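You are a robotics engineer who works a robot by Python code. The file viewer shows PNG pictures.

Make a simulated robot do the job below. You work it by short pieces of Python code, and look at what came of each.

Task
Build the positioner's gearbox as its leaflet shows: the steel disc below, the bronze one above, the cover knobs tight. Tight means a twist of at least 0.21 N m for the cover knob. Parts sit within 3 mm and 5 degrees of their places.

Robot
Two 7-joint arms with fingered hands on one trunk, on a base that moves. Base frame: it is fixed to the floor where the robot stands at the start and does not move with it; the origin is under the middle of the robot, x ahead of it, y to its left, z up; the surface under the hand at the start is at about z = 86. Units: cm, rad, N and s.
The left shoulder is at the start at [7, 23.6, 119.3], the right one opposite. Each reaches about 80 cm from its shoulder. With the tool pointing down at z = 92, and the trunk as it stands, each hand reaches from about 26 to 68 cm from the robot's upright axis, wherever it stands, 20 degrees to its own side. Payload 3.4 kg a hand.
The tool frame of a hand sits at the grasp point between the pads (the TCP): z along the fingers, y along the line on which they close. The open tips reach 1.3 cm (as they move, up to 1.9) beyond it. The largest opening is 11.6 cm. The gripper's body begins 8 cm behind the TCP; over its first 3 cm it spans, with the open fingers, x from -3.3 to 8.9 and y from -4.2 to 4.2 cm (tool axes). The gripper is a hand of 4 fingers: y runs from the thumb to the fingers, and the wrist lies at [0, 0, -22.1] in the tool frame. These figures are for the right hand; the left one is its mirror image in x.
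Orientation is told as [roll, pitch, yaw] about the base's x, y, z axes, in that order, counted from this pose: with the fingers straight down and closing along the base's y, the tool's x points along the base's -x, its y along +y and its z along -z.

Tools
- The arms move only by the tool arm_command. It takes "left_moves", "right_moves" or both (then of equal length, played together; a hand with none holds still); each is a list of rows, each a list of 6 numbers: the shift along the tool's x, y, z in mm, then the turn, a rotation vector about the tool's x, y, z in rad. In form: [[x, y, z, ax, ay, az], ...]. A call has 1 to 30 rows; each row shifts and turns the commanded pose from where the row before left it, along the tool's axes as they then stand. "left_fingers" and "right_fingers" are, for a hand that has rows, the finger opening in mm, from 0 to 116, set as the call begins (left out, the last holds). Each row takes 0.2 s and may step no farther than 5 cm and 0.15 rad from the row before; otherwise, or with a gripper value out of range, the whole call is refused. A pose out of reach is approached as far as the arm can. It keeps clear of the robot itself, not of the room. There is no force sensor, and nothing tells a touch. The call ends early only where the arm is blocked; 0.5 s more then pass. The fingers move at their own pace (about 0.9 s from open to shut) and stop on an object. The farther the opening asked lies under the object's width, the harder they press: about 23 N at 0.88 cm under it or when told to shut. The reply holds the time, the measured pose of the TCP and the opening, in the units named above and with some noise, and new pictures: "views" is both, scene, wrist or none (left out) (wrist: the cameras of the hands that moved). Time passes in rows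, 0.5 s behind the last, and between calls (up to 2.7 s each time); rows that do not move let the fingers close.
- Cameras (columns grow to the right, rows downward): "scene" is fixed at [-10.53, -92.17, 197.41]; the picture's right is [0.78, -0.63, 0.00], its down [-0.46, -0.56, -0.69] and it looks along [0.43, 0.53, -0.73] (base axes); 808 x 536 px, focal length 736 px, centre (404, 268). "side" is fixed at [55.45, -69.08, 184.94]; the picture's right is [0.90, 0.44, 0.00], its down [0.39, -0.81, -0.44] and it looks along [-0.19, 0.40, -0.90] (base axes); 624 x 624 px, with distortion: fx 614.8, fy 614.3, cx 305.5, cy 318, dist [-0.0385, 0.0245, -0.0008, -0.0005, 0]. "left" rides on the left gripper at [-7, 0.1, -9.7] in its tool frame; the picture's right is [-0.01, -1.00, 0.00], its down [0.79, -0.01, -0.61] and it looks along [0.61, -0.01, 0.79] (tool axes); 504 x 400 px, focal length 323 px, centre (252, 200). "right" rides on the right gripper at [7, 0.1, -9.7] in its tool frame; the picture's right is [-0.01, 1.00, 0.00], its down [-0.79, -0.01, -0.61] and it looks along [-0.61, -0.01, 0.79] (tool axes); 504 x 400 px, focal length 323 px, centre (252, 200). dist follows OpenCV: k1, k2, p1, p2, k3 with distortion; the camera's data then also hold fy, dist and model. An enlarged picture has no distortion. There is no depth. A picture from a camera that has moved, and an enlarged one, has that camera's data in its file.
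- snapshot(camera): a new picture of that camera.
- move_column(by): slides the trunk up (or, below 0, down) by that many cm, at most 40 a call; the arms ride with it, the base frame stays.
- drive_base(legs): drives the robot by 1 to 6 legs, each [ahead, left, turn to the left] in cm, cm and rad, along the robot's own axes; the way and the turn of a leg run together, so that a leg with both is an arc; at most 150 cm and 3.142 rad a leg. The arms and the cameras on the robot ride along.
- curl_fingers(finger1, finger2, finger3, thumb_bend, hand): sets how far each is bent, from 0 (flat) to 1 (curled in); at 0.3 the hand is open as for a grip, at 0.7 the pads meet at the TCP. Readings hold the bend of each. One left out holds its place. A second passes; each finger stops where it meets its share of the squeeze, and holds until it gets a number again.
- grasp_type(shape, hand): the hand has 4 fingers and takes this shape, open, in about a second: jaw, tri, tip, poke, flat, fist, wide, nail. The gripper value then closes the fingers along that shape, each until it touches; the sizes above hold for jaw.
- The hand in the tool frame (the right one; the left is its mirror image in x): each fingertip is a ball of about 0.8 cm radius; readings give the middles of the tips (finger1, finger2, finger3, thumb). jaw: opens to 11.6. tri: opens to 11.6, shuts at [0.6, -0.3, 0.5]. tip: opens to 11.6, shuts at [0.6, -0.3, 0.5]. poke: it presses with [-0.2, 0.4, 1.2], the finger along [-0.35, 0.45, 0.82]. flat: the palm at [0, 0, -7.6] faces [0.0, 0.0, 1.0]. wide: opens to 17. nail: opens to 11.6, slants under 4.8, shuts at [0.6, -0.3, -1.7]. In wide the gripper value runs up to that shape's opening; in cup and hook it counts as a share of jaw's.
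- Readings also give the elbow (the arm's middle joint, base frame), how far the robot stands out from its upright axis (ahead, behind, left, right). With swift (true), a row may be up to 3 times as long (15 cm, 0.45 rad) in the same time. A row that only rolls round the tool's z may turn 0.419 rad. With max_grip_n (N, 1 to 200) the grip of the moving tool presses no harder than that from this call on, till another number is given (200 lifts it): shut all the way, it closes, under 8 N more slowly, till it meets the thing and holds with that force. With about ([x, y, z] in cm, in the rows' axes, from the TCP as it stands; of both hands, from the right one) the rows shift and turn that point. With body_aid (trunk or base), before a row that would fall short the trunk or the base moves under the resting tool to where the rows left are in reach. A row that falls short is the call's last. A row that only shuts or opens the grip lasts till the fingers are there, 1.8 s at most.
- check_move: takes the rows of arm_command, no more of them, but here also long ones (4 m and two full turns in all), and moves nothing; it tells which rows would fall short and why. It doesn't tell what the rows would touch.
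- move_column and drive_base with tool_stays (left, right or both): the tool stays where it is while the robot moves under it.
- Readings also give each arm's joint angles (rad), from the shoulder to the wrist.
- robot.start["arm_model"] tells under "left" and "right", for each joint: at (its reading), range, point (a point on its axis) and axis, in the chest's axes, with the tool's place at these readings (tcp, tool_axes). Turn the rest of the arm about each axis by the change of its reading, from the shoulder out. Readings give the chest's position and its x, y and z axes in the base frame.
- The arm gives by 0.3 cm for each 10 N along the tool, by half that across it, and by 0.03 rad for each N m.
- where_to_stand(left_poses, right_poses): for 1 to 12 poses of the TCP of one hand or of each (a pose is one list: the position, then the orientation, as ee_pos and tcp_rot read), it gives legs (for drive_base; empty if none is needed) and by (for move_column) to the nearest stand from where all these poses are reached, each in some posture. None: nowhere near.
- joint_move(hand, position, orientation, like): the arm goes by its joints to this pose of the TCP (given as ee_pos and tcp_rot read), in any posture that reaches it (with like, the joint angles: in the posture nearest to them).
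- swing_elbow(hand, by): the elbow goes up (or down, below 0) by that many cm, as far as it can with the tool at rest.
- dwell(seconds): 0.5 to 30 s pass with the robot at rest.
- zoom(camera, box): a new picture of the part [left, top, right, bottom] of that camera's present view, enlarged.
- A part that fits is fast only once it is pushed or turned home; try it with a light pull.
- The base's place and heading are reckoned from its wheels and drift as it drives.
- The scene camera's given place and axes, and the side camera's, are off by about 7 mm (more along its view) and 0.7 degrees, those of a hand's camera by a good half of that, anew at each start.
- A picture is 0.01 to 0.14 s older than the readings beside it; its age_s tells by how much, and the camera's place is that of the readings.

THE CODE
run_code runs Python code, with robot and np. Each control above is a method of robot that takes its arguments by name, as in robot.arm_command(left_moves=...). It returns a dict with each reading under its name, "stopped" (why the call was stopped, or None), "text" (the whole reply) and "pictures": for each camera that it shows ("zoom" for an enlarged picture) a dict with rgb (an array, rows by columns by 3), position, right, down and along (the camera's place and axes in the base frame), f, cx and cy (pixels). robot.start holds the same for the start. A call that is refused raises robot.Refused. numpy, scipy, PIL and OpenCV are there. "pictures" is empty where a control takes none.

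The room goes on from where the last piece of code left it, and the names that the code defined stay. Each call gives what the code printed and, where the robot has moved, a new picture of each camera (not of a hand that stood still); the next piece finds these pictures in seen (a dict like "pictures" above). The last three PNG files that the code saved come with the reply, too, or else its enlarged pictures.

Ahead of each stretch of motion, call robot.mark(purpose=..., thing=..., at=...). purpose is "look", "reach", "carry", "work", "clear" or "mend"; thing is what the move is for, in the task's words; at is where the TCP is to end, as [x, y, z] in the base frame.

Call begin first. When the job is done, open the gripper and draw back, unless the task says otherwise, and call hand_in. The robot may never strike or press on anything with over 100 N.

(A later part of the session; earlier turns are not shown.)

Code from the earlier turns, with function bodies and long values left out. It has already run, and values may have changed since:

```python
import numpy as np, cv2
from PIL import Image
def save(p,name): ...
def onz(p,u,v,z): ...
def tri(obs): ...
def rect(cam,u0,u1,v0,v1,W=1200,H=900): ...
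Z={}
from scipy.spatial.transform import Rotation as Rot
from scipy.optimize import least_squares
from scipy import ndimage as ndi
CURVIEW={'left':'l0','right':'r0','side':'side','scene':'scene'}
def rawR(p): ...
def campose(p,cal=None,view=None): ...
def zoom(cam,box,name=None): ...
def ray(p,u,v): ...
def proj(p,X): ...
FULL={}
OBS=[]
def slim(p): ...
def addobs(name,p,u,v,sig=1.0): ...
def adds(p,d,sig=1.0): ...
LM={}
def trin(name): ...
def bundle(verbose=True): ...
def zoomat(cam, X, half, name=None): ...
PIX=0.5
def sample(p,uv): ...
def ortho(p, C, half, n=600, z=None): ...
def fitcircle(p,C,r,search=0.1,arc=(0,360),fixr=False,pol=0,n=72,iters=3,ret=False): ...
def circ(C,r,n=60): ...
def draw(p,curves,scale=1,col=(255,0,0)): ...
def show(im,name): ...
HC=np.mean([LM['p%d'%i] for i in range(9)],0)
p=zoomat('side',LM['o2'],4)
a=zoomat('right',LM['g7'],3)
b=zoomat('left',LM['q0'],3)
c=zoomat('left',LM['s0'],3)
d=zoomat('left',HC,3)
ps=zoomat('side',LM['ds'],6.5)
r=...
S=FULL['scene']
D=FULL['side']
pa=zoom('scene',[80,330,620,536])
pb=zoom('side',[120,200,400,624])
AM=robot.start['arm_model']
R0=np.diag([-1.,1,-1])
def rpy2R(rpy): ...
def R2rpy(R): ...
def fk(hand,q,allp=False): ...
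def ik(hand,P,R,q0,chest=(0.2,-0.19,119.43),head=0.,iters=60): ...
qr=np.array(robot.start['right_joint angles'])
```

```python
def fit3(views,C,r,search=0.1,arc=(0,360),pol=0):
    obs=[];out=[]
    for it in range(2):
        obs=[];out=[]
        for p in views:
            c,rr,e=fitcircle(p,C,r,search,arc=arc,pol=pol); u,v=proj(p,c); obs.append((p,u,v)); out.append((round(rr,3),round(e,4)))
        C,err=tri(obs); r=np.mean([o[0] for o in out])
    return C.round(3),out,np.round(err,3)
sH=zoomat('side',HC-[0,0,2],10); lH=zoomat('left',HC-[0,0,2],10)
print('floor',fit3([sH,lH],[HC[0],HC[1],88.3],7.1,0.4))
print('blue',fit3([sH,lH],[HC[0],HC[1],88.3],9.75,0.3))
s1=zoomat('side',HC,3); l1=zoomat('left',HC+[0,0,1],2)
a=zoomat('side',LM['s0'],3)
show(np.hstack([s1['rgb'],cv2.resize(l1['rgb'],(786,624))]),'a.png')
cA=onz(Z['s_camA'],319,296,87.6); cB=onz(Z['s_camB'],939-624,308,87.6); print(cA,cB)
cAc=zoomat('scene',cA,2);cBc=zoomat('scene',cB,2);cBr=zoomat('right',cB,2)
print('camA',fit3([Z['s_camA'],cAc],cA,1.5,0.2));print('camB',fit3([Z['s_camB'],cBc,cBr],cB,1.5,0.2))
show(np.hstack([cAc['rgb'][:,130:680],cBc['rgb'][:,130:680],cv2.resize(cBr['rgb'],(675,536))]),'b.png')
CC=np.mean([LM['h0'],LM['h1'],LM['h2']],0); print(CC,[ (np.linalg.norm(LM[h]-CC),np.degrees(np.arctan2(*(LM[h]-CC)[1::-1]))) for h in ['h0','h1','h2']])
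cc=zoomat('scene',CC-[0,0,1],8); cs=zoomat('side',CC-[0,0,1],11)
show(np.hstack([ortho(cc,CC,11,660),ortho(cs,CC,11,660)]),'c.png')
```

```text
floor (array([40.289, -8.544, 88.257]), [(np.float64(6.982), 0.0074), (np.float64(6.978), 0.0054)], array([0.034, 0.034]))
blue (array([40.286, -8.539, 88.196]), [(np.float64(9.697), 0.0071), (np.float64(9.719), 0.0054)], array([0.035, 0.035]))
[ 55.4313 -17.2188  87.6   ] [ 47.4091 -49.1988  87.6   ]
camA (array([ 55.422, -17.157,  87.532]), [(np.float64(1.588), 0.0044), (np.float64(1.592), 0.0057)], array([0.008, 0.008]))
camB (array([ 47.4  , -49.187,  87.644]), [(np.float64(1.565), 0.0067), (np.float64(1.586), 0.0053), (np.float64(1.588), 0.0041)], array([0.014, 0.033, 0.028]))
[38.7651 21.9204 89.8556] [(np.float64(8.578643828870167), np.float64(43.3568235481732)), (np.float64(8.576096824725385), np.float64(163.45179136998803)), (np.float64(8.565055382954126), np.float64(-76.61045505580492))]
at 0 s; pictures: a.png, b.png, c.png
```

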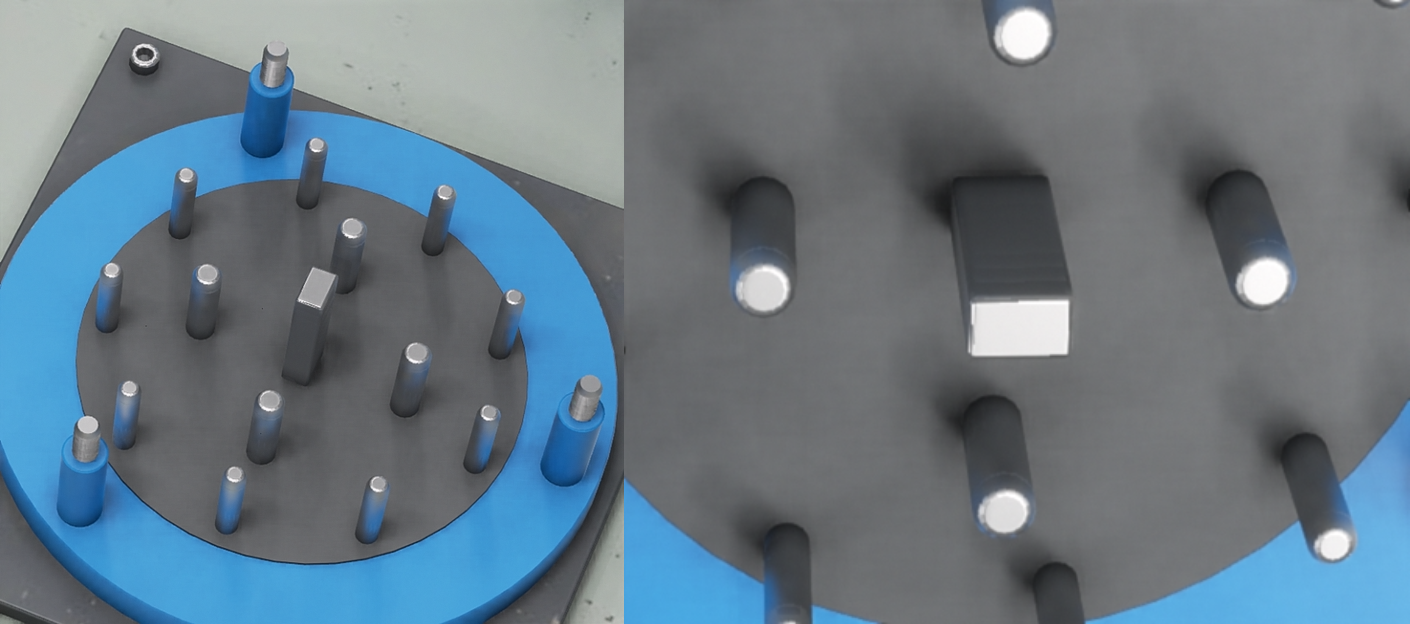

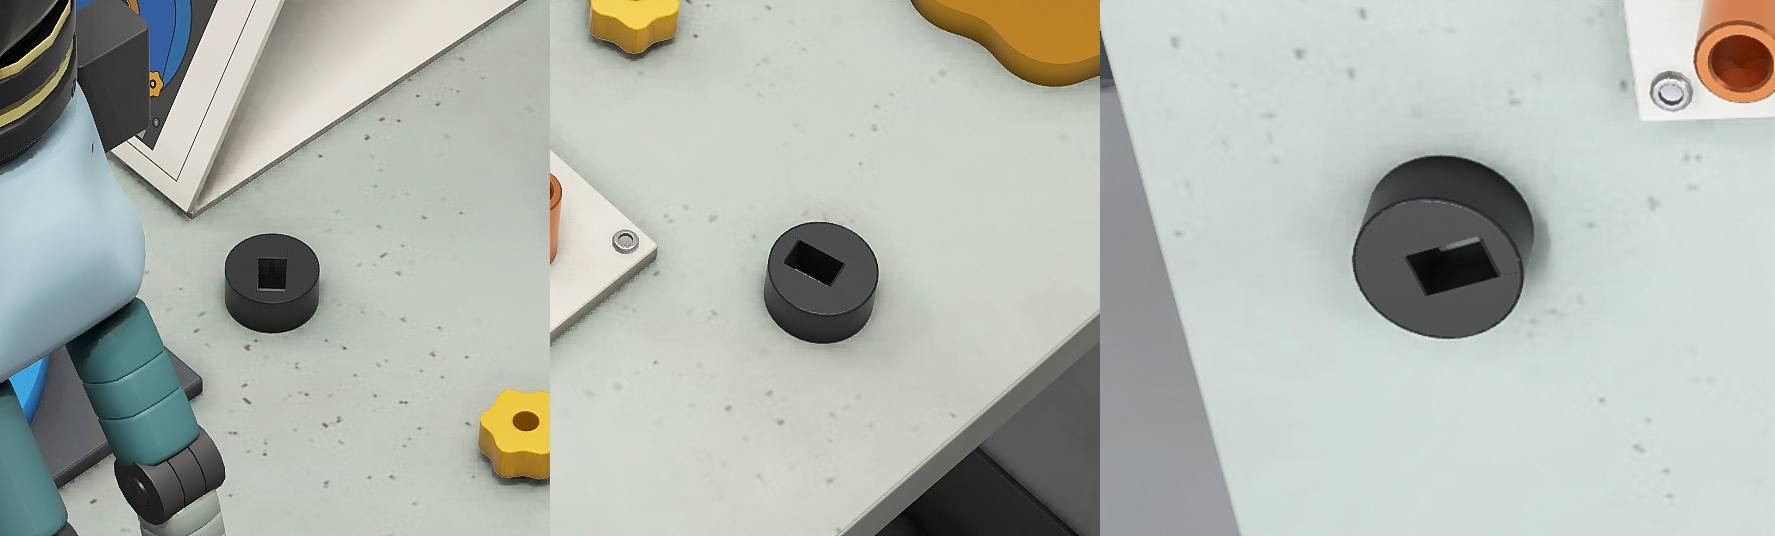

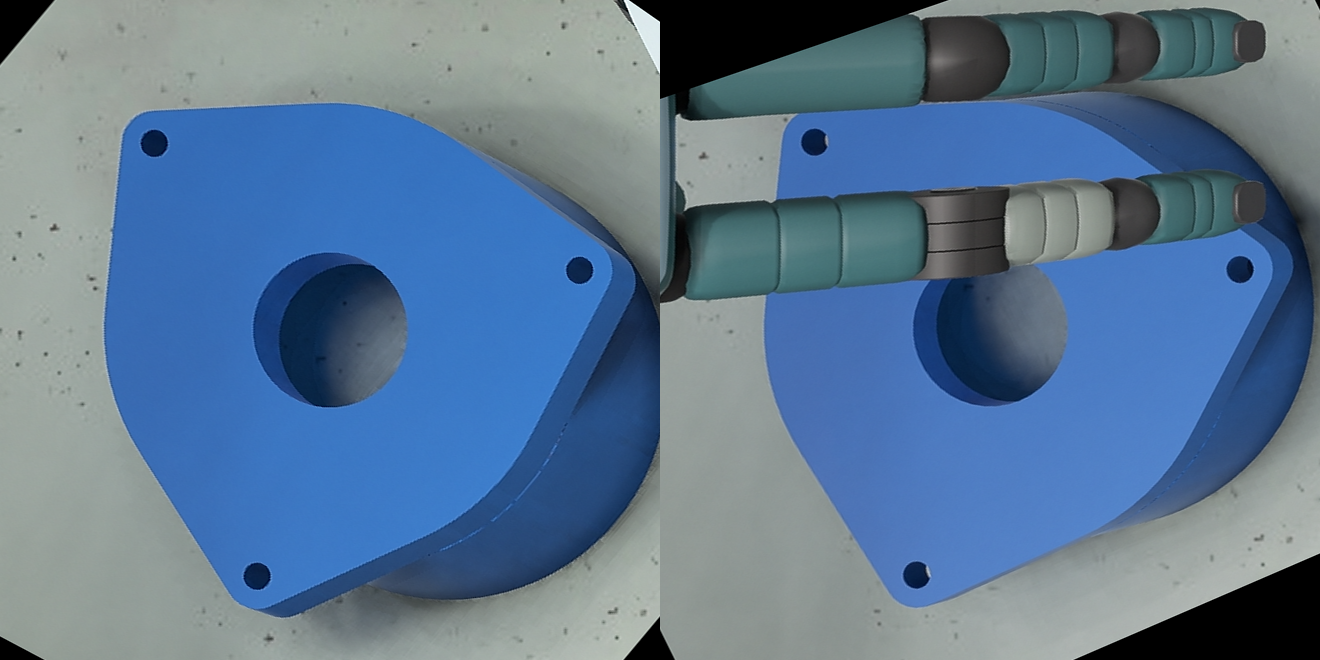

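```python
def slot(p,pts,z):
    P=np.array([onz(p,u,v,z) for u,v in pts]); c=P.mean(0); e=np.roll(P,-1,0)-P
    return c.round(3),np.linalg.norm(e,axis=1).round(3),np.degrees(np.arctan2(e[:,1],e[:,0])).round(1)
print(slot(Z['s_camA'],[(240,291),(333,258),(361,312),(268,345)],87.58),fitcircle(Z['s_camA'],[55.42,-17.16,87.58],1.58))
print(slot(Z['s_camB'],[(916-624,222),(988-624,232),(969-624,349),(900-624,337)],87.58),fitcircle(Z['s_camB'],[47.4,-49.19,87.58],1.58))
T=tri([(s1,316.5,287),(l1,(1020-624)*504/786,327*400/624)]); print('shaft top',T)
print(slot(l1,[((u-624)*504/786,v*400/624) for u,v in [(970,299),(1070,299),(1069,355),(970,355)]],T[0][2]))
robot.mark(purpose='reach',thing='grey roller',at=[33,-28,90])
r=robot.grasp_type(shape='tip',hand='right'); print(r['text'])
```

```text
(array([ 55.219, -17.411,  87.58 ]), array([1.518, 0.941, 1.513, 0.939]), array([  46.9,  -43.4, -133.1,  137. ])) (array([ 55.4237, -17.1932,  87.58  ]), np.float64(1.5885627226107468), 0.00376321347428088)
(array([ 47.325, -48.895,  87.58 ]), array([0.964, 1.563, 0.922, 1.531]), array([  18.2,  -73.6, -163.7,  107.9])) (array([ 47.3935, -49.1594,  87.58  ]), np.float64(1.5647758524597921), 0.005695295371100322)
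shaft top (array([40.2836, -8.519 , 92.6247]), [0.02208575374106681, 0.022085753741066166])
(array([40.258, -8.51 , 92.625]), array([1.311, 0.782, 1.313, 0.782]), array([ -89.2, -176.5,   90.8,    3.3]))
clock: 0.9
left_ee_pos: [49.19, -4.86, 120.08]
left_tcp_rot: [0.002, 0.001, 0.0]
left_grip_width: 11.6
left_shape: jaw
left_bend: [0.3, 0.3, 0.3, 0.3]
left_fingertips: [[-1.89, 6.61, 0.47], [1.81, 6.52, 0.55], [1.91, -6.64, 0.52], [-1.85, -6.55, 0.53]]
left_joint angles: [1.981, -0.126, -1.377, 0.792, -1.363, 1.95, -0.572]
left_elbow: [31.23, 17.44, 130.41]
right_ee_pos: [27.28, -38.75, 118.21]
right_tcp_rot: [0.001, 0.001, 0.002]
right_grip_width: 11.58
right_shape: tip
right_bend: [0.3, 0.3, 0.3, 0.3]
right_fingertips: [[1.87, 6.6, 0.47], [-1.88, 6.57, 0.52], [-1.94, -6.62, 0.54], [1.93, -6.58, 0.51]]
right_joint angles: [0.756, 2.182, -0.246, 2.143, -0.866, 1.782, 1.909]
right_elbow: [-1.1, -46.19, 132.52]
trunk travel left (down, up): [-70.0, 24.0]
robot x, y, heading: [0.28, 0.39, 0.002]
stands out: [58.7, 26.3, 29.3, 54.0]
chest position: [0.2, -0.19, 119.43]
chest axes: [[1.0, 0.0, -0.0019], [0.0, 1.0, 0.0017], [0.0019, -0.0017, 1.0]]
at 1 s; pictures: scene, side
```

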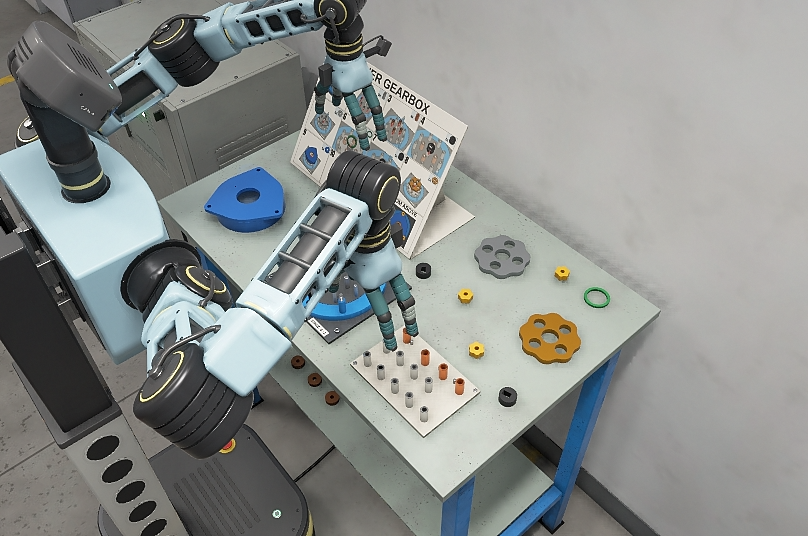

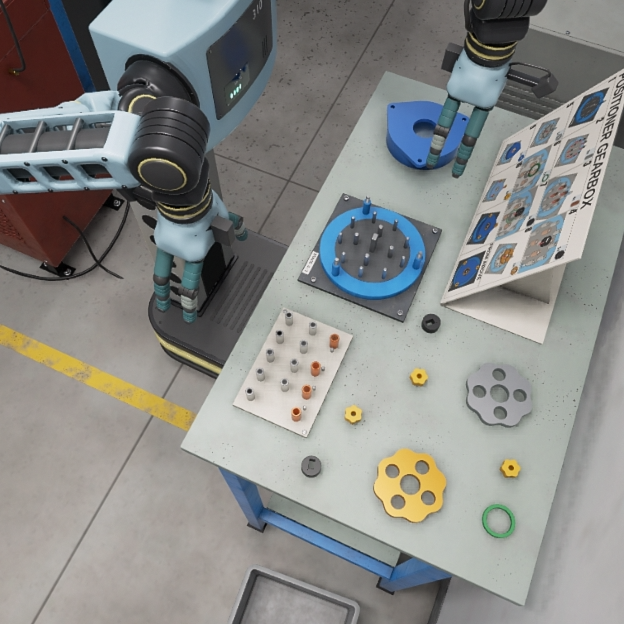

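```python
from scipy.spatial.transform import Slerp
ST=dict(r); 
CMD={'right':(np.array([27.295,-38.755,118.195]),rpy2R([0.001,0.001,0.001])),'left':(np.array([49.195,-4.855,120.1]),rpy2R([0.002,0.0005,0.0]))}
def Y(deg): return rpy2R([0,0,np.radians(deg)])
def torows(P0,Rr,poses):
    rows=[]
    for P,R in poses:
        rows.append(np.r_[Rr.T@(P-P0)*10,Rot.from_matrix(Rr.T@R).as_rotvec()].tolist()); P0,Rr=P,R
    return rows
def bez(ctrl,n=400):
    t=np.linspace(0,1,n)[:,None]; c=[np.array(x,float)[None,:]*np.ones((n,1)) for x in ctrl]
    while len(c)>1: c=[a*(1-t)+b*t for a,b in zip(c[:-1],c[1:])]
    return c[0]
def rounded(pts,rad=4):
    pts=[np.array(p,float) for p in pts]; pts=[p for i,p in enumerate(pts) if i==0 or np.linalg.norm(p-pts[i-1])>1e-6]
    if len(pts)==1: return np.array([pts[0],pts[0]+1e-9])
    rads=rad if hasattr(rad,'__len__') else [rad]*len(pts)
    out=[pts[0][None]]
    for i in range(1,len(pts)-1):
        a,b,c=pts[i-1:i+2]; la,lc=np.linalg.norm(a-b),np.linalg.norm(c-b); rr=rads[i-1]
        ra=min(rr,la*(1 if i==1 else .5)); rc=min(rr,lc*(1 if i==len(pts)-2 else .5))
        out.append(bez([b+(a-b)/la*ra,b,b+(c-b)/lc*rc],30))
    out.append(pts[-1][None]); return np.vstack(out)
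def path(hand,pts,R1=None,rad=4,vmax=4.0,n=None,turn=(0,1),dyaw=None,v0=0.35,v1=0.25,start=None):
    # smooth poses through via points; the turn is spread over the share 'turn' of the rows
    P0,Rr=start or CMD[hand]; C=rounded([P0]+list(pts),rad); s=np.r_[0,np.cumsum(np.linalg.norm(np.diff(C,axis=0),axis=1))]; L=s[-1]
    R1=Rr if R1 is None else R1
    if dyaw is None: rv=Rot.from_matrix(R1@Rr.T).as_rotvec(); rz=0
    else:
        rz=np.radians(dyaw); rv=Rot.from_matrix(R1@(Rot.from_euler('z',rz).as_matrix()@Rr).T).as_rotvec()
    ang=np.linalg.norm(rv+[0,0,rz])
    def prof(n):
        t=(np.arange(n)+.5)/n; v=np.minimum(1,np.minimum(v0+(1-v0)*t/.25,v1+(1-v1)*(1-t)/.3)); return np.cumsum(v)/v.sum()
    if n is None:
        n=1
        while np.diff(np.r_[0,prof(n)]).max()*L>vmax or ang/(n*(turn[1]-turn[0]))>0.14: n+=1
    u=prof(n); f=np.clip((np.arange(1,n+1)/n-turn[0])/(turn[1]-turn[0]),0,1)
    return [(np.array([np.interp(ui*L,s,C[:,k]) for k in range(3)]),Rot.from_rotvec(rv*fi).as_matrix()@Rot.from_euler('z',rz*fi).as_matrix()@Rr) for ui,fi in zip(u,f)]
NV=[0]; LOG=[]
def after(r,hands=('left','right')):
    global ST
    ST=r; NV[0]+=1
    for h in ('left','right'):
        CURVIEW[h]=h[0]+str(NV[0])
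    FULL.pop('left',None); FULL.pop('right',None)
    LOG.append({k:v for k,v in r.items() if k not in('pictures','text')})
class FD(dict):
    def __missing__(s,c):
        p=robot.snapshot(camera=c)['pictures'][c]; p['cam']=c; p['view']=CURVIEW[c]; s[c]=p; return p
FULL=FD(FULL)
def meas(h): return np.array(ST[h+'_ee_pos']),rpy2R(ST[h+'_tcp_rot'])
def status(h):
    P,R=meas(h); Pc,Rc=CMD[h]
    print(h,'t',ST['clock'],'pos',P,'rpy',ST[h+'_tcp_rot'],'err',(P-Pc).round(2),Rot.from_matrix(R@Rc.T).as_rotvec().round(3),'w',ST[h+'_grip_width'],'stop',ST['stopped'])
    print('   tips',ST[h+'_fingertips'],'q',ST[h+'_joint angles'],'chest',ST['chest position'])
def run(right=None,left=None,rf=None,lf=None,quiet=False,**kw):
    a={}; n=max(len(right or []),len(left or []))
    for h,ps,f in(('right',right,rf),('left',left,lf)):
        if ps:
            ps=list(ps)+[ps[-1]]*(n-len(ps)); a[h+'_moves']=torows(*CMD[h],ps)
            if f is not None: a[h+'_fingers']=float(f)
    r=robot.arm_command(**a,**kw); after(r)
    for h,ps in(('right',right),('left',left)):
        if ps:
            CMD[h]=(ps[-1][0].copy(),ps[-1][1].copy())
            if not quiet: status(h)
    if r['stopped']: print('STOPPED',r['text']); raise RuntimeError('stopped')
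    return r
def check(right=None,left=None):
    a={h+'_moves':torows(*CMD[h],ps) for h,ps in(('right',right),('left',left)) if ps}
    return robot.check_move(**a)['text']
print(robot.check_move(right_moves=[[-100,0,0,0,0,1.0]])['text'])
pr=path('right',[[35.5,-30,100]],Y(0),n=16); pl=path('left',[[43,8,116],[39.5,17,105]],Y(90),rad=8,n=16)
print(check(pr,pl)); print(np.abs(np.array(torows(*CMD['left'],pl))).max(0))
for yaw in [-30,0,45,90,135,180]:
    ps=[(np.array([35.5,-30,100.]),Y(yaw/2)),(np.array([35.5,-30,92.]),Y(yaw)),(np.array([40,-8.5,96.]),Y(yaw)),(np.array([36,-2,91.]),Y(yaw)),(np.array([46,-4,91.]),Y(yaw))]
    print(yaw,check(ps).split('\n')[0])
```

```text
every row is in reach
right fingertips at the last pose, as now bent (base frame): [[41.6, -33.6, 117.7], [43.7, -36.8, 117.7], [32.6, -43.9, 117.7], [30.5, -40.7, 117.7]]
every row is in reach
left fingertips at the last pose, as now bent (base frame): [[32.7, 19.1, 104.5], [32.7, 15.3, 104.5], [45.9, 15.3, 104.5], [45.9, 19.1, 104.5]]
right fingertips at the last pose, as now bent (base frame): [[33.5, -23.4, 99.5], [37.3, -23.4, 99.5], [37.3, -36.6, 99.5], [33.5, -36.6, 99.5]]
[ 9.2361 21.4818 16.0968  0.0001  0.0001  0.0982]
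-30 right hand would fall short: row 3, 4, 5 (row 3: joint 2, 7 at its end (1 is at the shoulder); short by 14.3 cm and 0.0 rad; another posture of the arm reaches the last pose; with body_aid the robot looks for a place from which the rows are in reach)
0 every row is in reach
45 right hand would fall short: row 3, 4, 5 (row 3: joint 1, 2 at its end (1 is at the shoulder); short by 0.8 cm and 0.0 rad; another posture of the arm reaches the last pose; with body_aid the robot looks for a place from which the rows are in reach)
90 every row is in reach
135 right hand would fall short: row 3, 4, 5 (row 3: joint 1, 2 at its end (1 is at the shoulder); short by 0.8 cm and 0.0 rad; another posture of the arm reaches the last pose; with body_aid the robot looks for a place from which the rows are in reach)
180 every row is in reach
at 1 s; pictures: scene, side
```

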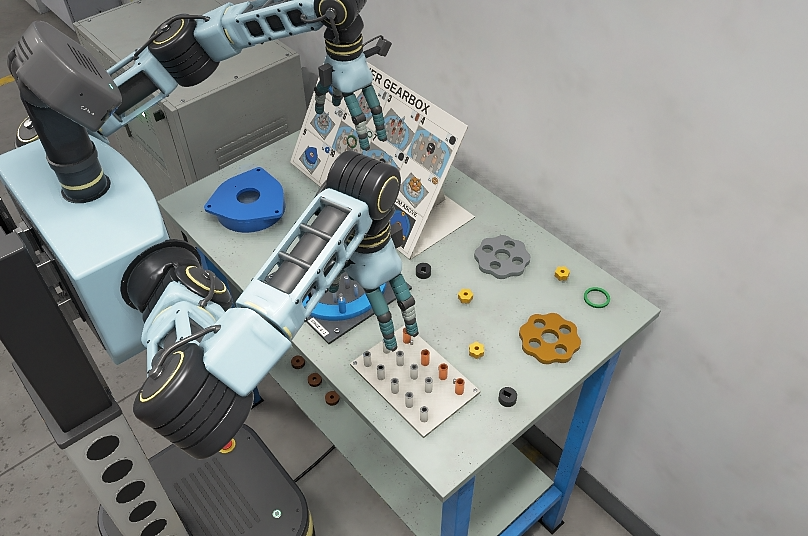

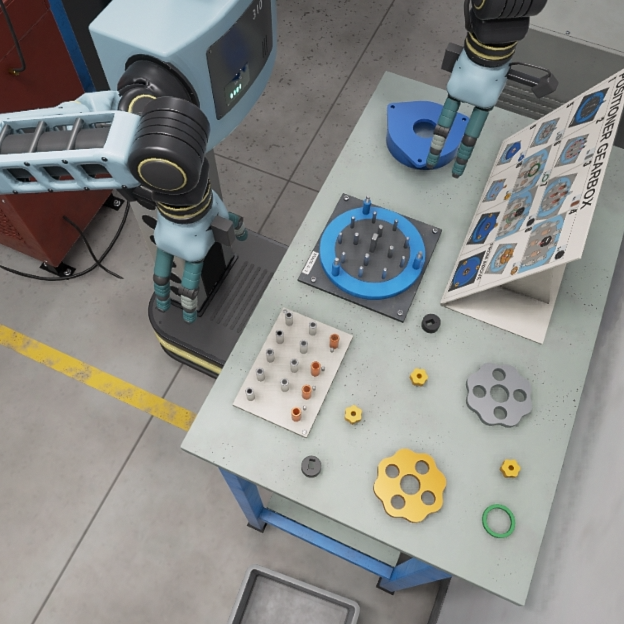

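```python
rng=np.random.default_rng(0)
def postures(hand,P,R,N=150,**kw):
    rg=np.array(AM[hand]['range']); out=[]
    for i in range(N):
        q,e=ik(hand,P,R,rng.uniform(rg[:,0],rg[:,1]),iters=40,**kw)
        if e<0.1:
            pts=fk(hand,q,True)[2]; out.append((np.minimum(q-rg[:,0],rg[:,1]-q).min(),q,pts[3]+[0.2,-0.19,119.43]))
    return sorted(out,key=lambda o:-o[0])
for P in [(35.5,-30,100),(33,-43,90),(36,-2,91)]:
    o=postures('right',P,Y(45),N=80); print(P,len(o))
    for m,q,el in sorted(o,key=lambda o:(o[1][1]>1.5,o[2][2]))[::2]:
        if el[2]>100 and m>0.1: print('  ',round(m,2),q.round(2),el.round(0))
```

```text
(35.5, -30, 100) 23
   0.14 [ 0.54  1.29 -0.38  2.28  1.5  -1.87 -1.52] [ 14. -50. 113.]
   0.22 [ 0.71  1.36 -0.57  2.28 -1.59  1.79  1.62] [ 13. -50. 116.]
   0.23 [ 1.26  1.44 -1.16  2.28 -1.53  1.68  1.62] [ 13. -50. 119.]
   0.23 [ 2.11  1.44 -2.03  2.28 -1.47  1.58  1.61] [ 13. -50. 122.]
   0.15 [ 2.47  1.4  -2.42  2.28  1.71 -1.52 -1.54] [ 13. -50. 123.]
   0.23 [-0.36  1.86  0.37  2.28  1.78 -1.39 -1.56] [ 13. -49. 127.]
   0.23 [-0.2   2.1   0.14  2.28 -1.21  1.18  1.52] [ 13. -47. 133.]
   0.23 [-0.19  2.17  0.1   2.28 -1.16  1.12  1.49] [ 13. -46. 134.]
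(33, -43, 90) 31
   0.14 [-0.39  0.94  0.48  2.12  1.07 -1.86 -2.15] [  4. -47. 105.]
   0.26 [-0.51  1.06  0.52  2.12  1.17 -1.75 -2.09] [  3. -48. 108.]
   0.34 [-0.63  1.15  0.57  2.12 -1.91  1.66  1.08] [  3. -49. 110.]
   0.39 [-0.75  1.22  0.65  2.12 -1.85  1.59  1.1 ] [  3. -50. 112.]
   0.23 [ 2.17 -0.16  2.33  2.12 -1.89 -0.77  2.34] [ 31. -21. 133.]
   0.11 [ 2.33  0.01  2.45  2.12  1.    0.57 -0.65] [ 28. -26. 137.]
   0.27 [ 2.13  1.84 -2.3   2.12  1.36 -1.49 -2.01] [  4. -51. 115.]
   0.39 [ 1.98  1.81 -2.18  2.12  1.38 -1.45 -2.  ] [  4. -51. 116.]
   0.39 [ 1.06  1.77 -1.36  2.12 -1.64  1.27  1.16] [  5. -51. 121.]
   0.39 [ 0.8   1.78 -1.14  2.12 -1.61  1.22  1.16] [  5. -51. 123.]
   0.39 [ 0.55  1.82 -0.92  2.12 -1.57  1.16  1.17] [  6. -51. 124.]
   0.39 [ 0.2   1.92 -0.65  2.12 -1.48  1.03  1.16] [  8. -50. 128.]
   0.39 [ 0.07  1.99 -0.57  2.12 -1.42  0.95  1.15] [  9. -49. 129.]
   0.39 [-0.11  2.14 -0.49  2.12 -1.28  0.79  1.1 ] [ 11. -47. 133.]
(36, -2, 91) 14
   0.27 [ 1.14  0.41 -1.37  1.97 -1.92  1.73  2.28] [ 31. -32. 109.]
   0.41 [ 1.32  0.42 -1.53  1.97 -1.81  1.6   2.32] [ 32. -32. 113.]
   0.54 [ 1.83  0.32 -2.01  1.97  1.68 -1.15 -0.79] [ 33. -30. 125.]
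   0.42 [ 1.97  0.25 -2.14  1.97 -1.34  1.01  2.33] [ 32. -28. 129.]
   0.2 [ 2.22  0.05 -2.36  1.97  2.11 -0.74 -0.95] [ 30. -23. 135.]
at 1 s; pictures: none, as the robot has not moved
```

```python
tgt=[35.0,-31.0,101.0]
q,e=ik('right',tgt,Y(0),[0.6,1.3,-0.45,2.25,-1.6,1.85,2.3]); print(q,e,fk('right',q,True)[2][3]+[0.2,-0.19,119.43])
robot.mark(purpose='reach',thing='grey roller',at=tgt)
r=robot.joint_move(hand='right',position=tgt,orientation=[0,0,0],like=q.tolist()); after(r)
CMD['right']=(np.array(tgt),Y(0)); status('right'); status('left'); print(r['right_elbow'])
```

```text
[ 0.5788  1.3852 -0.4004  2.2881 -1.564   1.8128  2.3771] 0.0020723579907051966 [ 12.5489 -50.2808 115.8477]
right t 3.5 pos [ 35.07 -31.06 101.06] rpy [0.001, 0.001, 0.0] err [ 0.07 -0.06  0.06] [ 0.001  0.001 -0.   ] w 11.58 stop None
   tips [[1.87, 6.6, 0.47], [-1.88, 6.57, 0.52], [-1.94, -6.62, 0.54], [1.93, -6.58, 0.51]] q [0.586, 1.393, -0.4, 2.299, -1.553, 1.812, 2.384] chest [0.27, -0.21, 119.34]
left t 3.5 pos [ 49.2   -4.88 120.13] rpy [0.002, 0.001, 0.0] err [ 0.01 -0.02  0.03] [ 0.  0. -0.] w 11.6 stop None
   tips [[-1.89, 6.61, 0.47], [1.81, 6.52, 0.55], [1.91, -6.64, 0.52], [-1.85, -6.55, 0.53]] q [1.981, -0.124, -1.375, 0.798, -1.363, 1.95, -0.569] chest [0.27, -0.21, 119.34]
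[12.38, -50.19, 116.17]
at 4 s; pictures: scene, right, side
```

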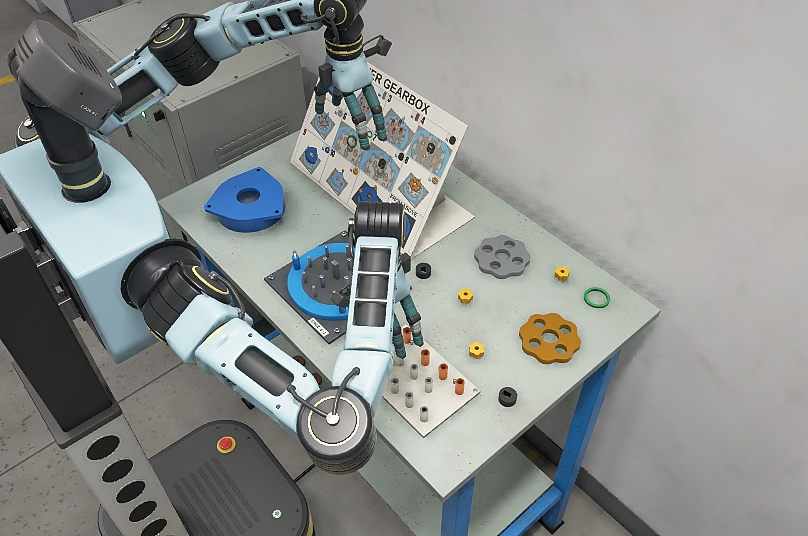

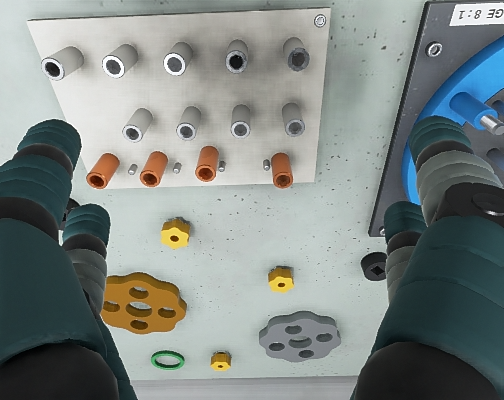

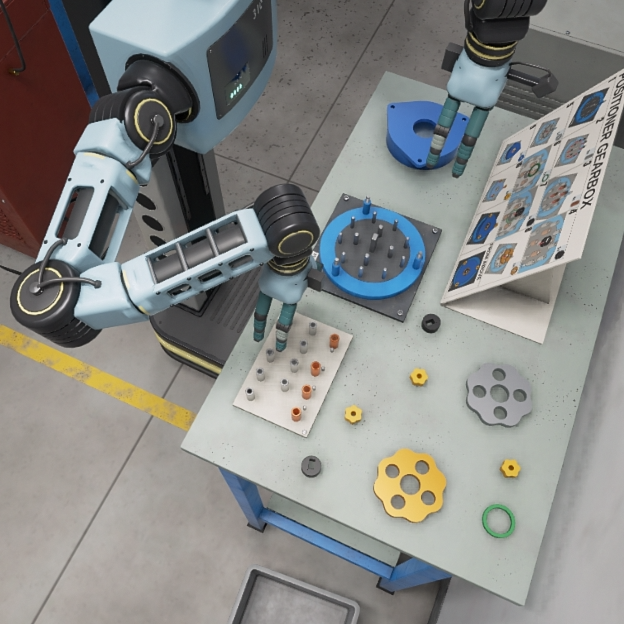

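```python
RAD={}
for i in range(9): RAD['p%d'%i]=(0.22,-1,0.09); RAD['g%d'%i]=(0.453,0,0.08)
for i in range(4): RAD['q%d'%i]=(0.31,-1,0.09); RAD['o%d'%i]=(0.552,0,0.08)
for i in range(3): RAD['s%d'%i]=(0.28,-1,0.08); RAD['n%d'%i]=(0.45,1,0.12); RAD['h%d'%i]=(0.45,1,0.12)
RAD['ds']=(1.62,0,0.12);RAD['db']=(1.62,0,0.12)
def inview(cam,X,m=8):
    f=FULL[cam]; uv=proj(f,X); H,W=f['rgb'].shape[:2]; o,R=campose(f)
    return ((np.array(X)-o)@R)[2]>1 and m<uv[0]<W-m and m<uv[1]<H-m
def coarse(p,C,r,pol,rng_=0.3):
    # best circle centre by gradient voting in the plane
    n=81; half=r+rng_+0.08; im=ortho(p,C,half,n*2).astype(np.float32); s=2*half/(2*n-1)
    im=cv2.GaussianBlur(im,(0,0),max(1,0.02/s)); gx=cv2.Sobel(im,-1,1,0);gy=cv2.Sobel(im,-1,0,1)
    th=np.linspace(0,2*np.pi,48,endpoint=False); k=int(rng_/s); off=np.arange(-k,k+1); sc=np.zeros((2*k+1,2*k+1))
    for t in th:
        cx=int(round(n-.5+r/s*np.cos(t)));cy=int(round(n-.5+r/s*np.sin(t)))
        g=gx[cy-k:cy+k+1,cx-k:cx+k+1]*np.cos(t)+gy[cy-k:cy+k+1,cx-k:cx+k+1]*np.sin(t)
        g=np.abs(g).sum(2) if pol==0 else np.maximum(0,pol*g.sum(2)); sc+=np.sqrt(g)
    iy,ix=np.unravel_index(sc.argmax(),sc.shape)
    return np.array(C)+[-off[iy]*s,-off[ix]*s,0]
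def measure(cam,names,rng_=0.25,half=None,tile=None,X=None):
    out={};tiles=[];cache=[]
    for n in names:
        C=np.array(LM[n] if X is None or n not in X else X[n]); r,pol,se=RAD[n]
        if not inview(cam,C): continue
        p=None
        for q in cache:
            uv=proj(q,circ(C,r+rng_+0.15,12)); H,W=q['rgb'].shape[:2]
            if (uv>0).all() and (uv[:,0]<W).all() and (uv[:,1]<H).all(): p=q
        if p is None: p=zoomat(cam,C,half or max(1.6,r+1)); cache.append(p)
        c0=coarse(p,C,r,pol,rng_); c,rr,e=fitcircle(p,c0,r,se,pol=pol)
        out[n]=(p,c,rr,e)
        hh=r+0.45; im=np.ascontiguousarray(ortho(p,c,hh,130)); cv2.circle(im,(int(64.5*16),int(64.5*16)),int(rr/hh*64.5*16),(255,0,0),1,cv2.LINE_AA,4)
        cv2.putText(im,n,(2,14),0,0.5,(255,255,0),1); tiles.append(im)
    if tile is not None: tile+=tiles
    return out
def mosaic(tiles,name,w=12):
    while len(tiles)%w: tiles=tiles+[np.zeros_like(tiles[0])]
    show(np.vstack([np.hstack(tiles[i:i+w]) for i in range(0,len(tiles),w)]),name)
def accept(m,skip=(),maxe=0.012,quiet=False):
    ok=[]
    for n,(p,c,rr,e) in m.items():
        if n in skip or e>maxe or abs(rr-RAD[n][0])>0.06: continue
        u,v=proj(p,c); o,R=campose(p); d=((c-o)@R)[2]
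        OBS[:]=[x for x in OBS if not(x[0]==n and x[1]['view']==p['view'])]
        sig=np.hypot(0.35,0.008*p['f']/d); addobs(n,p,u,v,sig); ok.append(n)
    if not quiet: print('took',ok)
PINS=['p%d'%i for i in range(9)]+['q%d'%i for i in range(4)]+['s0','s1','s2']
ROLL=['g%d'%i for i in range(9)]+['o%d'%i for i in range(4)]
OTH=['n0','n1','n2','ds','db','h0','h1','h2']
M={};T=[]
for cam in ['side','scene','left','right']:
    M[cam]=measure(cam,PINS+ROLL+OTH,tile=T)
    print(cam,{n:(round(v[2],3),round(v[3],3),(v[1]-LM[n])[:2].round(2).tolist()) for n,v in M[cam].items()})
    while len(T)%13: T.append(np.zeros_like(T[0]))
mosaic(T,'a.png',13)
```

```text
side {'p0': (np.float64(0.26), 0.002, [0.02, -0.04]), 'p1': (np.float64(0.25), 0.003, [0.01, -0.02]), 'p2': (np.float64(0.247), 0.002, [0.04, -0.07]), 'p3': (np.float64(0.245), 0.002, [0.05, -0.03]), 'p4': (np.float64(0.245), 0.003, [0.03, -0.07]), 'p5': (np.float64(0.246), 0.003, [0.02, -0.03]), 'p6': (np.float64(0.249), 0.002, [0.04, -0.05]), 'p7': (np.float64(0.255), 0.002, [0.03, -0.05]), 'p8': (np.float64(0.258), 0.002, [0.01, -0.04]), 'q0': (np.float64(0.312), 0.001, [-0.01, 0.01]), 'q1': (np.float64(0.341), 0.003, [0.03, -0.05]), 'q2': (np.float64(0.3), 0.002, [-0.02, 0.01]), 'q3': (np.float64(0.345), 0.003, [0.06, -0.05]), 's0': (np.float64(0.295), 0.001, [0.04, -0.0]), 's1': (np.float64(0.293), 0.001, [0.01, 0.05]), 's2': (np.float64(0.297), 0.001, [0.03, -0.01]), 'g0': (np.float64(0.465), 0.004, [0.19, -0.25]), 'g1': (np.float64(0.468), 0.005, [-0.2, 0.04]), 'g2': (np.float64(0.455), 0.001, [0.03, -0.01]), 'g3': (np.float64(0.454), 0.001, [0.01, -0.03]), 'g4': (np.float64(0.451), 0.001, [0.03, -0.02]), 'g5': (np.float64(0.454), 0.001, [0.06, -0.02]), 'g6': (np.float64(0.454), 0.001, [0.02, -0.03]), 'g7': (np.float64(0.454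), 0.001, [0.02, -0.02]), 'g8': (np.float64(0.453), 0.001, [0.02, -0.03]), 'o0': (np.float64(0.553), 0.002, [0.06, -0.01]), 'o1': (np.float64(0.552), 0.001, [0.04, -0.01]), 'o2': (np.float64(0.553), 0.001, [0.03, -0.04]), 'o3': (np.float64(0.552), 0.001, [0.06, -0.06]), 'n0': (np.float64(0.435), 0.001, [0.05, -0.0]), 'n1': (np.float64(0.434), 0.001, [0.06, 0.01]), 'n2': (np.float64(0.434), 0.001, [0.04, -0.0]), 'ds': (np.float64(1.628), 0.001, [0.02, -0.05]), 'db': (np.float64(1.627), 0.002, [0.04, -0.02]), 'h0': (np.float64(0.446), 0.001, [0.03, -0.04]), 'h1': (np.float64(0.449), 0.001, [0.04, 0.01]), 'h2': (np.float64(0.45), 0.001, [0.03, -0.02])}
scene {'p0': (np.float64(0.227), 0.002, [0.15, 0.01]), 'p1': (np.float64(0.26), 0.001, [-0.06, 0.01]), 'p2': (np.float64(0.258), 0.002, [-0.05, -0.05]), 'p3': (np.float64(0.262), 0.001, [-0.03, -0.0]), 'p4': (np.float64(0.267), 0.002, [-0.04, -0.04]), 'p5': (np.float64(0.267), 0.001, [-0.05, -0.0]), 'p6': (np.float64(0.269), 0.002, [-0.02, -0.02]), 'p7': (np.float64(0.204), 0.002, [0.14, -0.06]), 'p8': (np.float64(0.22), 0.001, [-0.29, -0.3]), 'q0': (np.float64(0.367), 0.002, [-0.04, -0.01]), 'q1': (np.float64(0.364), 0.002, [-0.05, -0.02]), 'q2': (np.float64(0.365), 0.002, [-0.07, -0.03]), 'q3': (np.float64(0.366), 0.002, [0.0, -0.03]), 's0': (np.float64(0.275), 0.003, [0.23, -0.02]), 's1': (np.float64(0.284), 0.001, [-0.05, 0.05]), 's2': (np.float64(0.308), 0.002, [-0.07, -0.23]), 'g0': (np.float64(0.474), 0.006, [0.25, 0.05]), 'g1': (np.float64(0.459), 0.004, [0.09, 0.06]), 'g2': (np.float64(0.453), 0.003, [-0.01, -0.01]), 'g3': (np.float64(0.454), 0.003, [-0.01, -0.02]), 'g4': (np.float64(0.453), 0.002, [0.01, -0.02]), 'g5': (np.float64(0.453), 0.003, [0.27, -0.04]), 'g6': (np.float64(0.446), 0.005, [-0.24, 0.25]), 'g7':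 (np.float64(0.453), 0.003, [-0.0, -0.01]), 'g8': (np.float64(0.454), 0.002, [-0.0, -0.02]), 'o0': (np.float64(0.55), 0.002, [0.02, 0.01]), 'o1': (np.float64(0.553), 0.002, [0.0, -0.0]), 'o2': (np.float64(0.552), 0.002, [-0.01, -0.03]), 'o3': (np.float64(0.552), 0.002, [0.03, -0.05]), 'n0': (np.float64(0.43), 0.003, [0.02, 0.0]), 'n1': (np.float64(0.43), 0.002, [0.02, 0.02]), 'n2': (np.float64(0.43), 0.002, [0.05, 0.02]), 'ds': (np.float64(1.631), 0.001, [0.02, -0.02]), 'db': (np.float64(1.632), 0.002, [0.05, -0.01]), 'h0': (np.float64(0.448), 0.001, [-0.01, -0.02]), 'h1': (np.float64(0.449), 0.002, [-0.0, -0.01]), 'h2': (np.float64(0.451), 0.002, [0.01, -0.0])}
left {'p0': (np.float64(0.217), 0.003, [-0.07, -0.07]), 'p1': (np.float64(0.219), 0.003, [-0.07, -0.03]), 'p2': (np.float64(0.224), 0.004, [-0.03, -0.07]), 'p3': (np.float64(0.235), 0.003, [-0.02, -0.01]), 'p4': (np.float64(0.239), 0.003, [-0.04, -0.04]), 'p5': (np.float64(0.236), 0.004, [-0.06, -0.02]), 'p6': (np.float64(0.237), 0.004, [-0.06, -0.04]), 'p7': (np.float64(0.234), 0.004, [-0.08, -0.05]), 'p8': (np.float64(0.218), 0.004, [-0.09, -0.07]), 'q0': (np.float64(0.316), 0.006, [-0.06, -0.07]), 'q1': (np.float64(0.327), 0.003, [-0.04, -0.05]), 'q2': (np.float64(0.332), 0.004, [-0.08, -0.05]), 'q3': (np.float64(0.322), 0.005, [-0.02, -0.07]), 's0': (np.float64(0.304), 0.002, [-0.06, -0.04]), 's1': (np.float64(0.298), 0.002, [-0.11, 0.04]), 's2': (np.float64(0.304), 0.002, [-0.11, -0.07]), 'g0': (np.float64(0.488), 0.004, [-0.22, 0.04]), 'g1': (np.float64(0.453), 0.009, [0.25, 0.17]), 'g2': (np.float64(0.447), 0.006, [0.08, -0.24]), 'g3': (np.float64(0.452), 0.001, [-0.15, -0.14]), 'g5': (np.float64(0.451), 0.001, [-0.08, -0.09]), 'g6': (np.float64(0.454), 0.002, [-0.13, -0.11]), 'g7': (np.float64(0.453), 0.001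, [-0.13, -0.12]), 'o0': (np.float64(0.551), 0.001, [-0.07, -0.07]), 'o1': (np.float64(0.551), 0.001, [-0.1, -0.09]), 'h1': (np.float64(0.409), 0.005, [0.26, 0.22]), 'h2': (np.float64(0.449), 0.002, [-0.05, -0.01])}
right {'p7': (np.float64(0.195), 0.009, [0.25, 0.19]), 'p8': (np.float64(0.217), 0.008, [-0.27, -0.11]), 'g0': (np.float64(0.421), 0.005, [0.1, 0.06]), 'g1': (np.float64(0.459), 0.001, [0.14, 0.02]), 'g2': (np.float64(0.458), 0.001, [0.15, -0.01]), 'g3': (np.float64(0.458), 0.001, [0.13, -0.07]), 'g4': (np.float64(0.46), 0.001, [0.14, -0.12]), 'g5': (np.float64(0.459), 0.001, [0.23, 0.05]), 'g6': (np.float64(0.459), 0.001, [0.19, 0.01]), 'g7': (np.float64(0.46), 0.001, [0.2, -0.03]), 'g8': (np.float64(0.46), 0.001, [0.19, -0.09]), 'o0': (np.float64(0.56), 0.001, [0.27, 0.05]), 'o1': (np.float64(0.56), 0.001, [0.24, -0.01]), 'o2': (np.float64(0.561), 0.001, [0.23, -0.1]), 'o3': (np.float64(0.56), 0.001, [0.27, -0.18]), 'n0': (np.float64(0.438), 0.002, [0.35, -0.07]), 'n1': (np.float64(0.436), 0.002, [0.45, 0.05]), 'n2': (np.float64(0.457), 0.005, [-0.14, -0.14]), 'ds': (np.float64(1.659), 0.007, [-0.03, -0.03]), 'db': (np.float64(1.637), 0.009, [0.31, -0.2])}
at 4 s; pictures: a.png
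```

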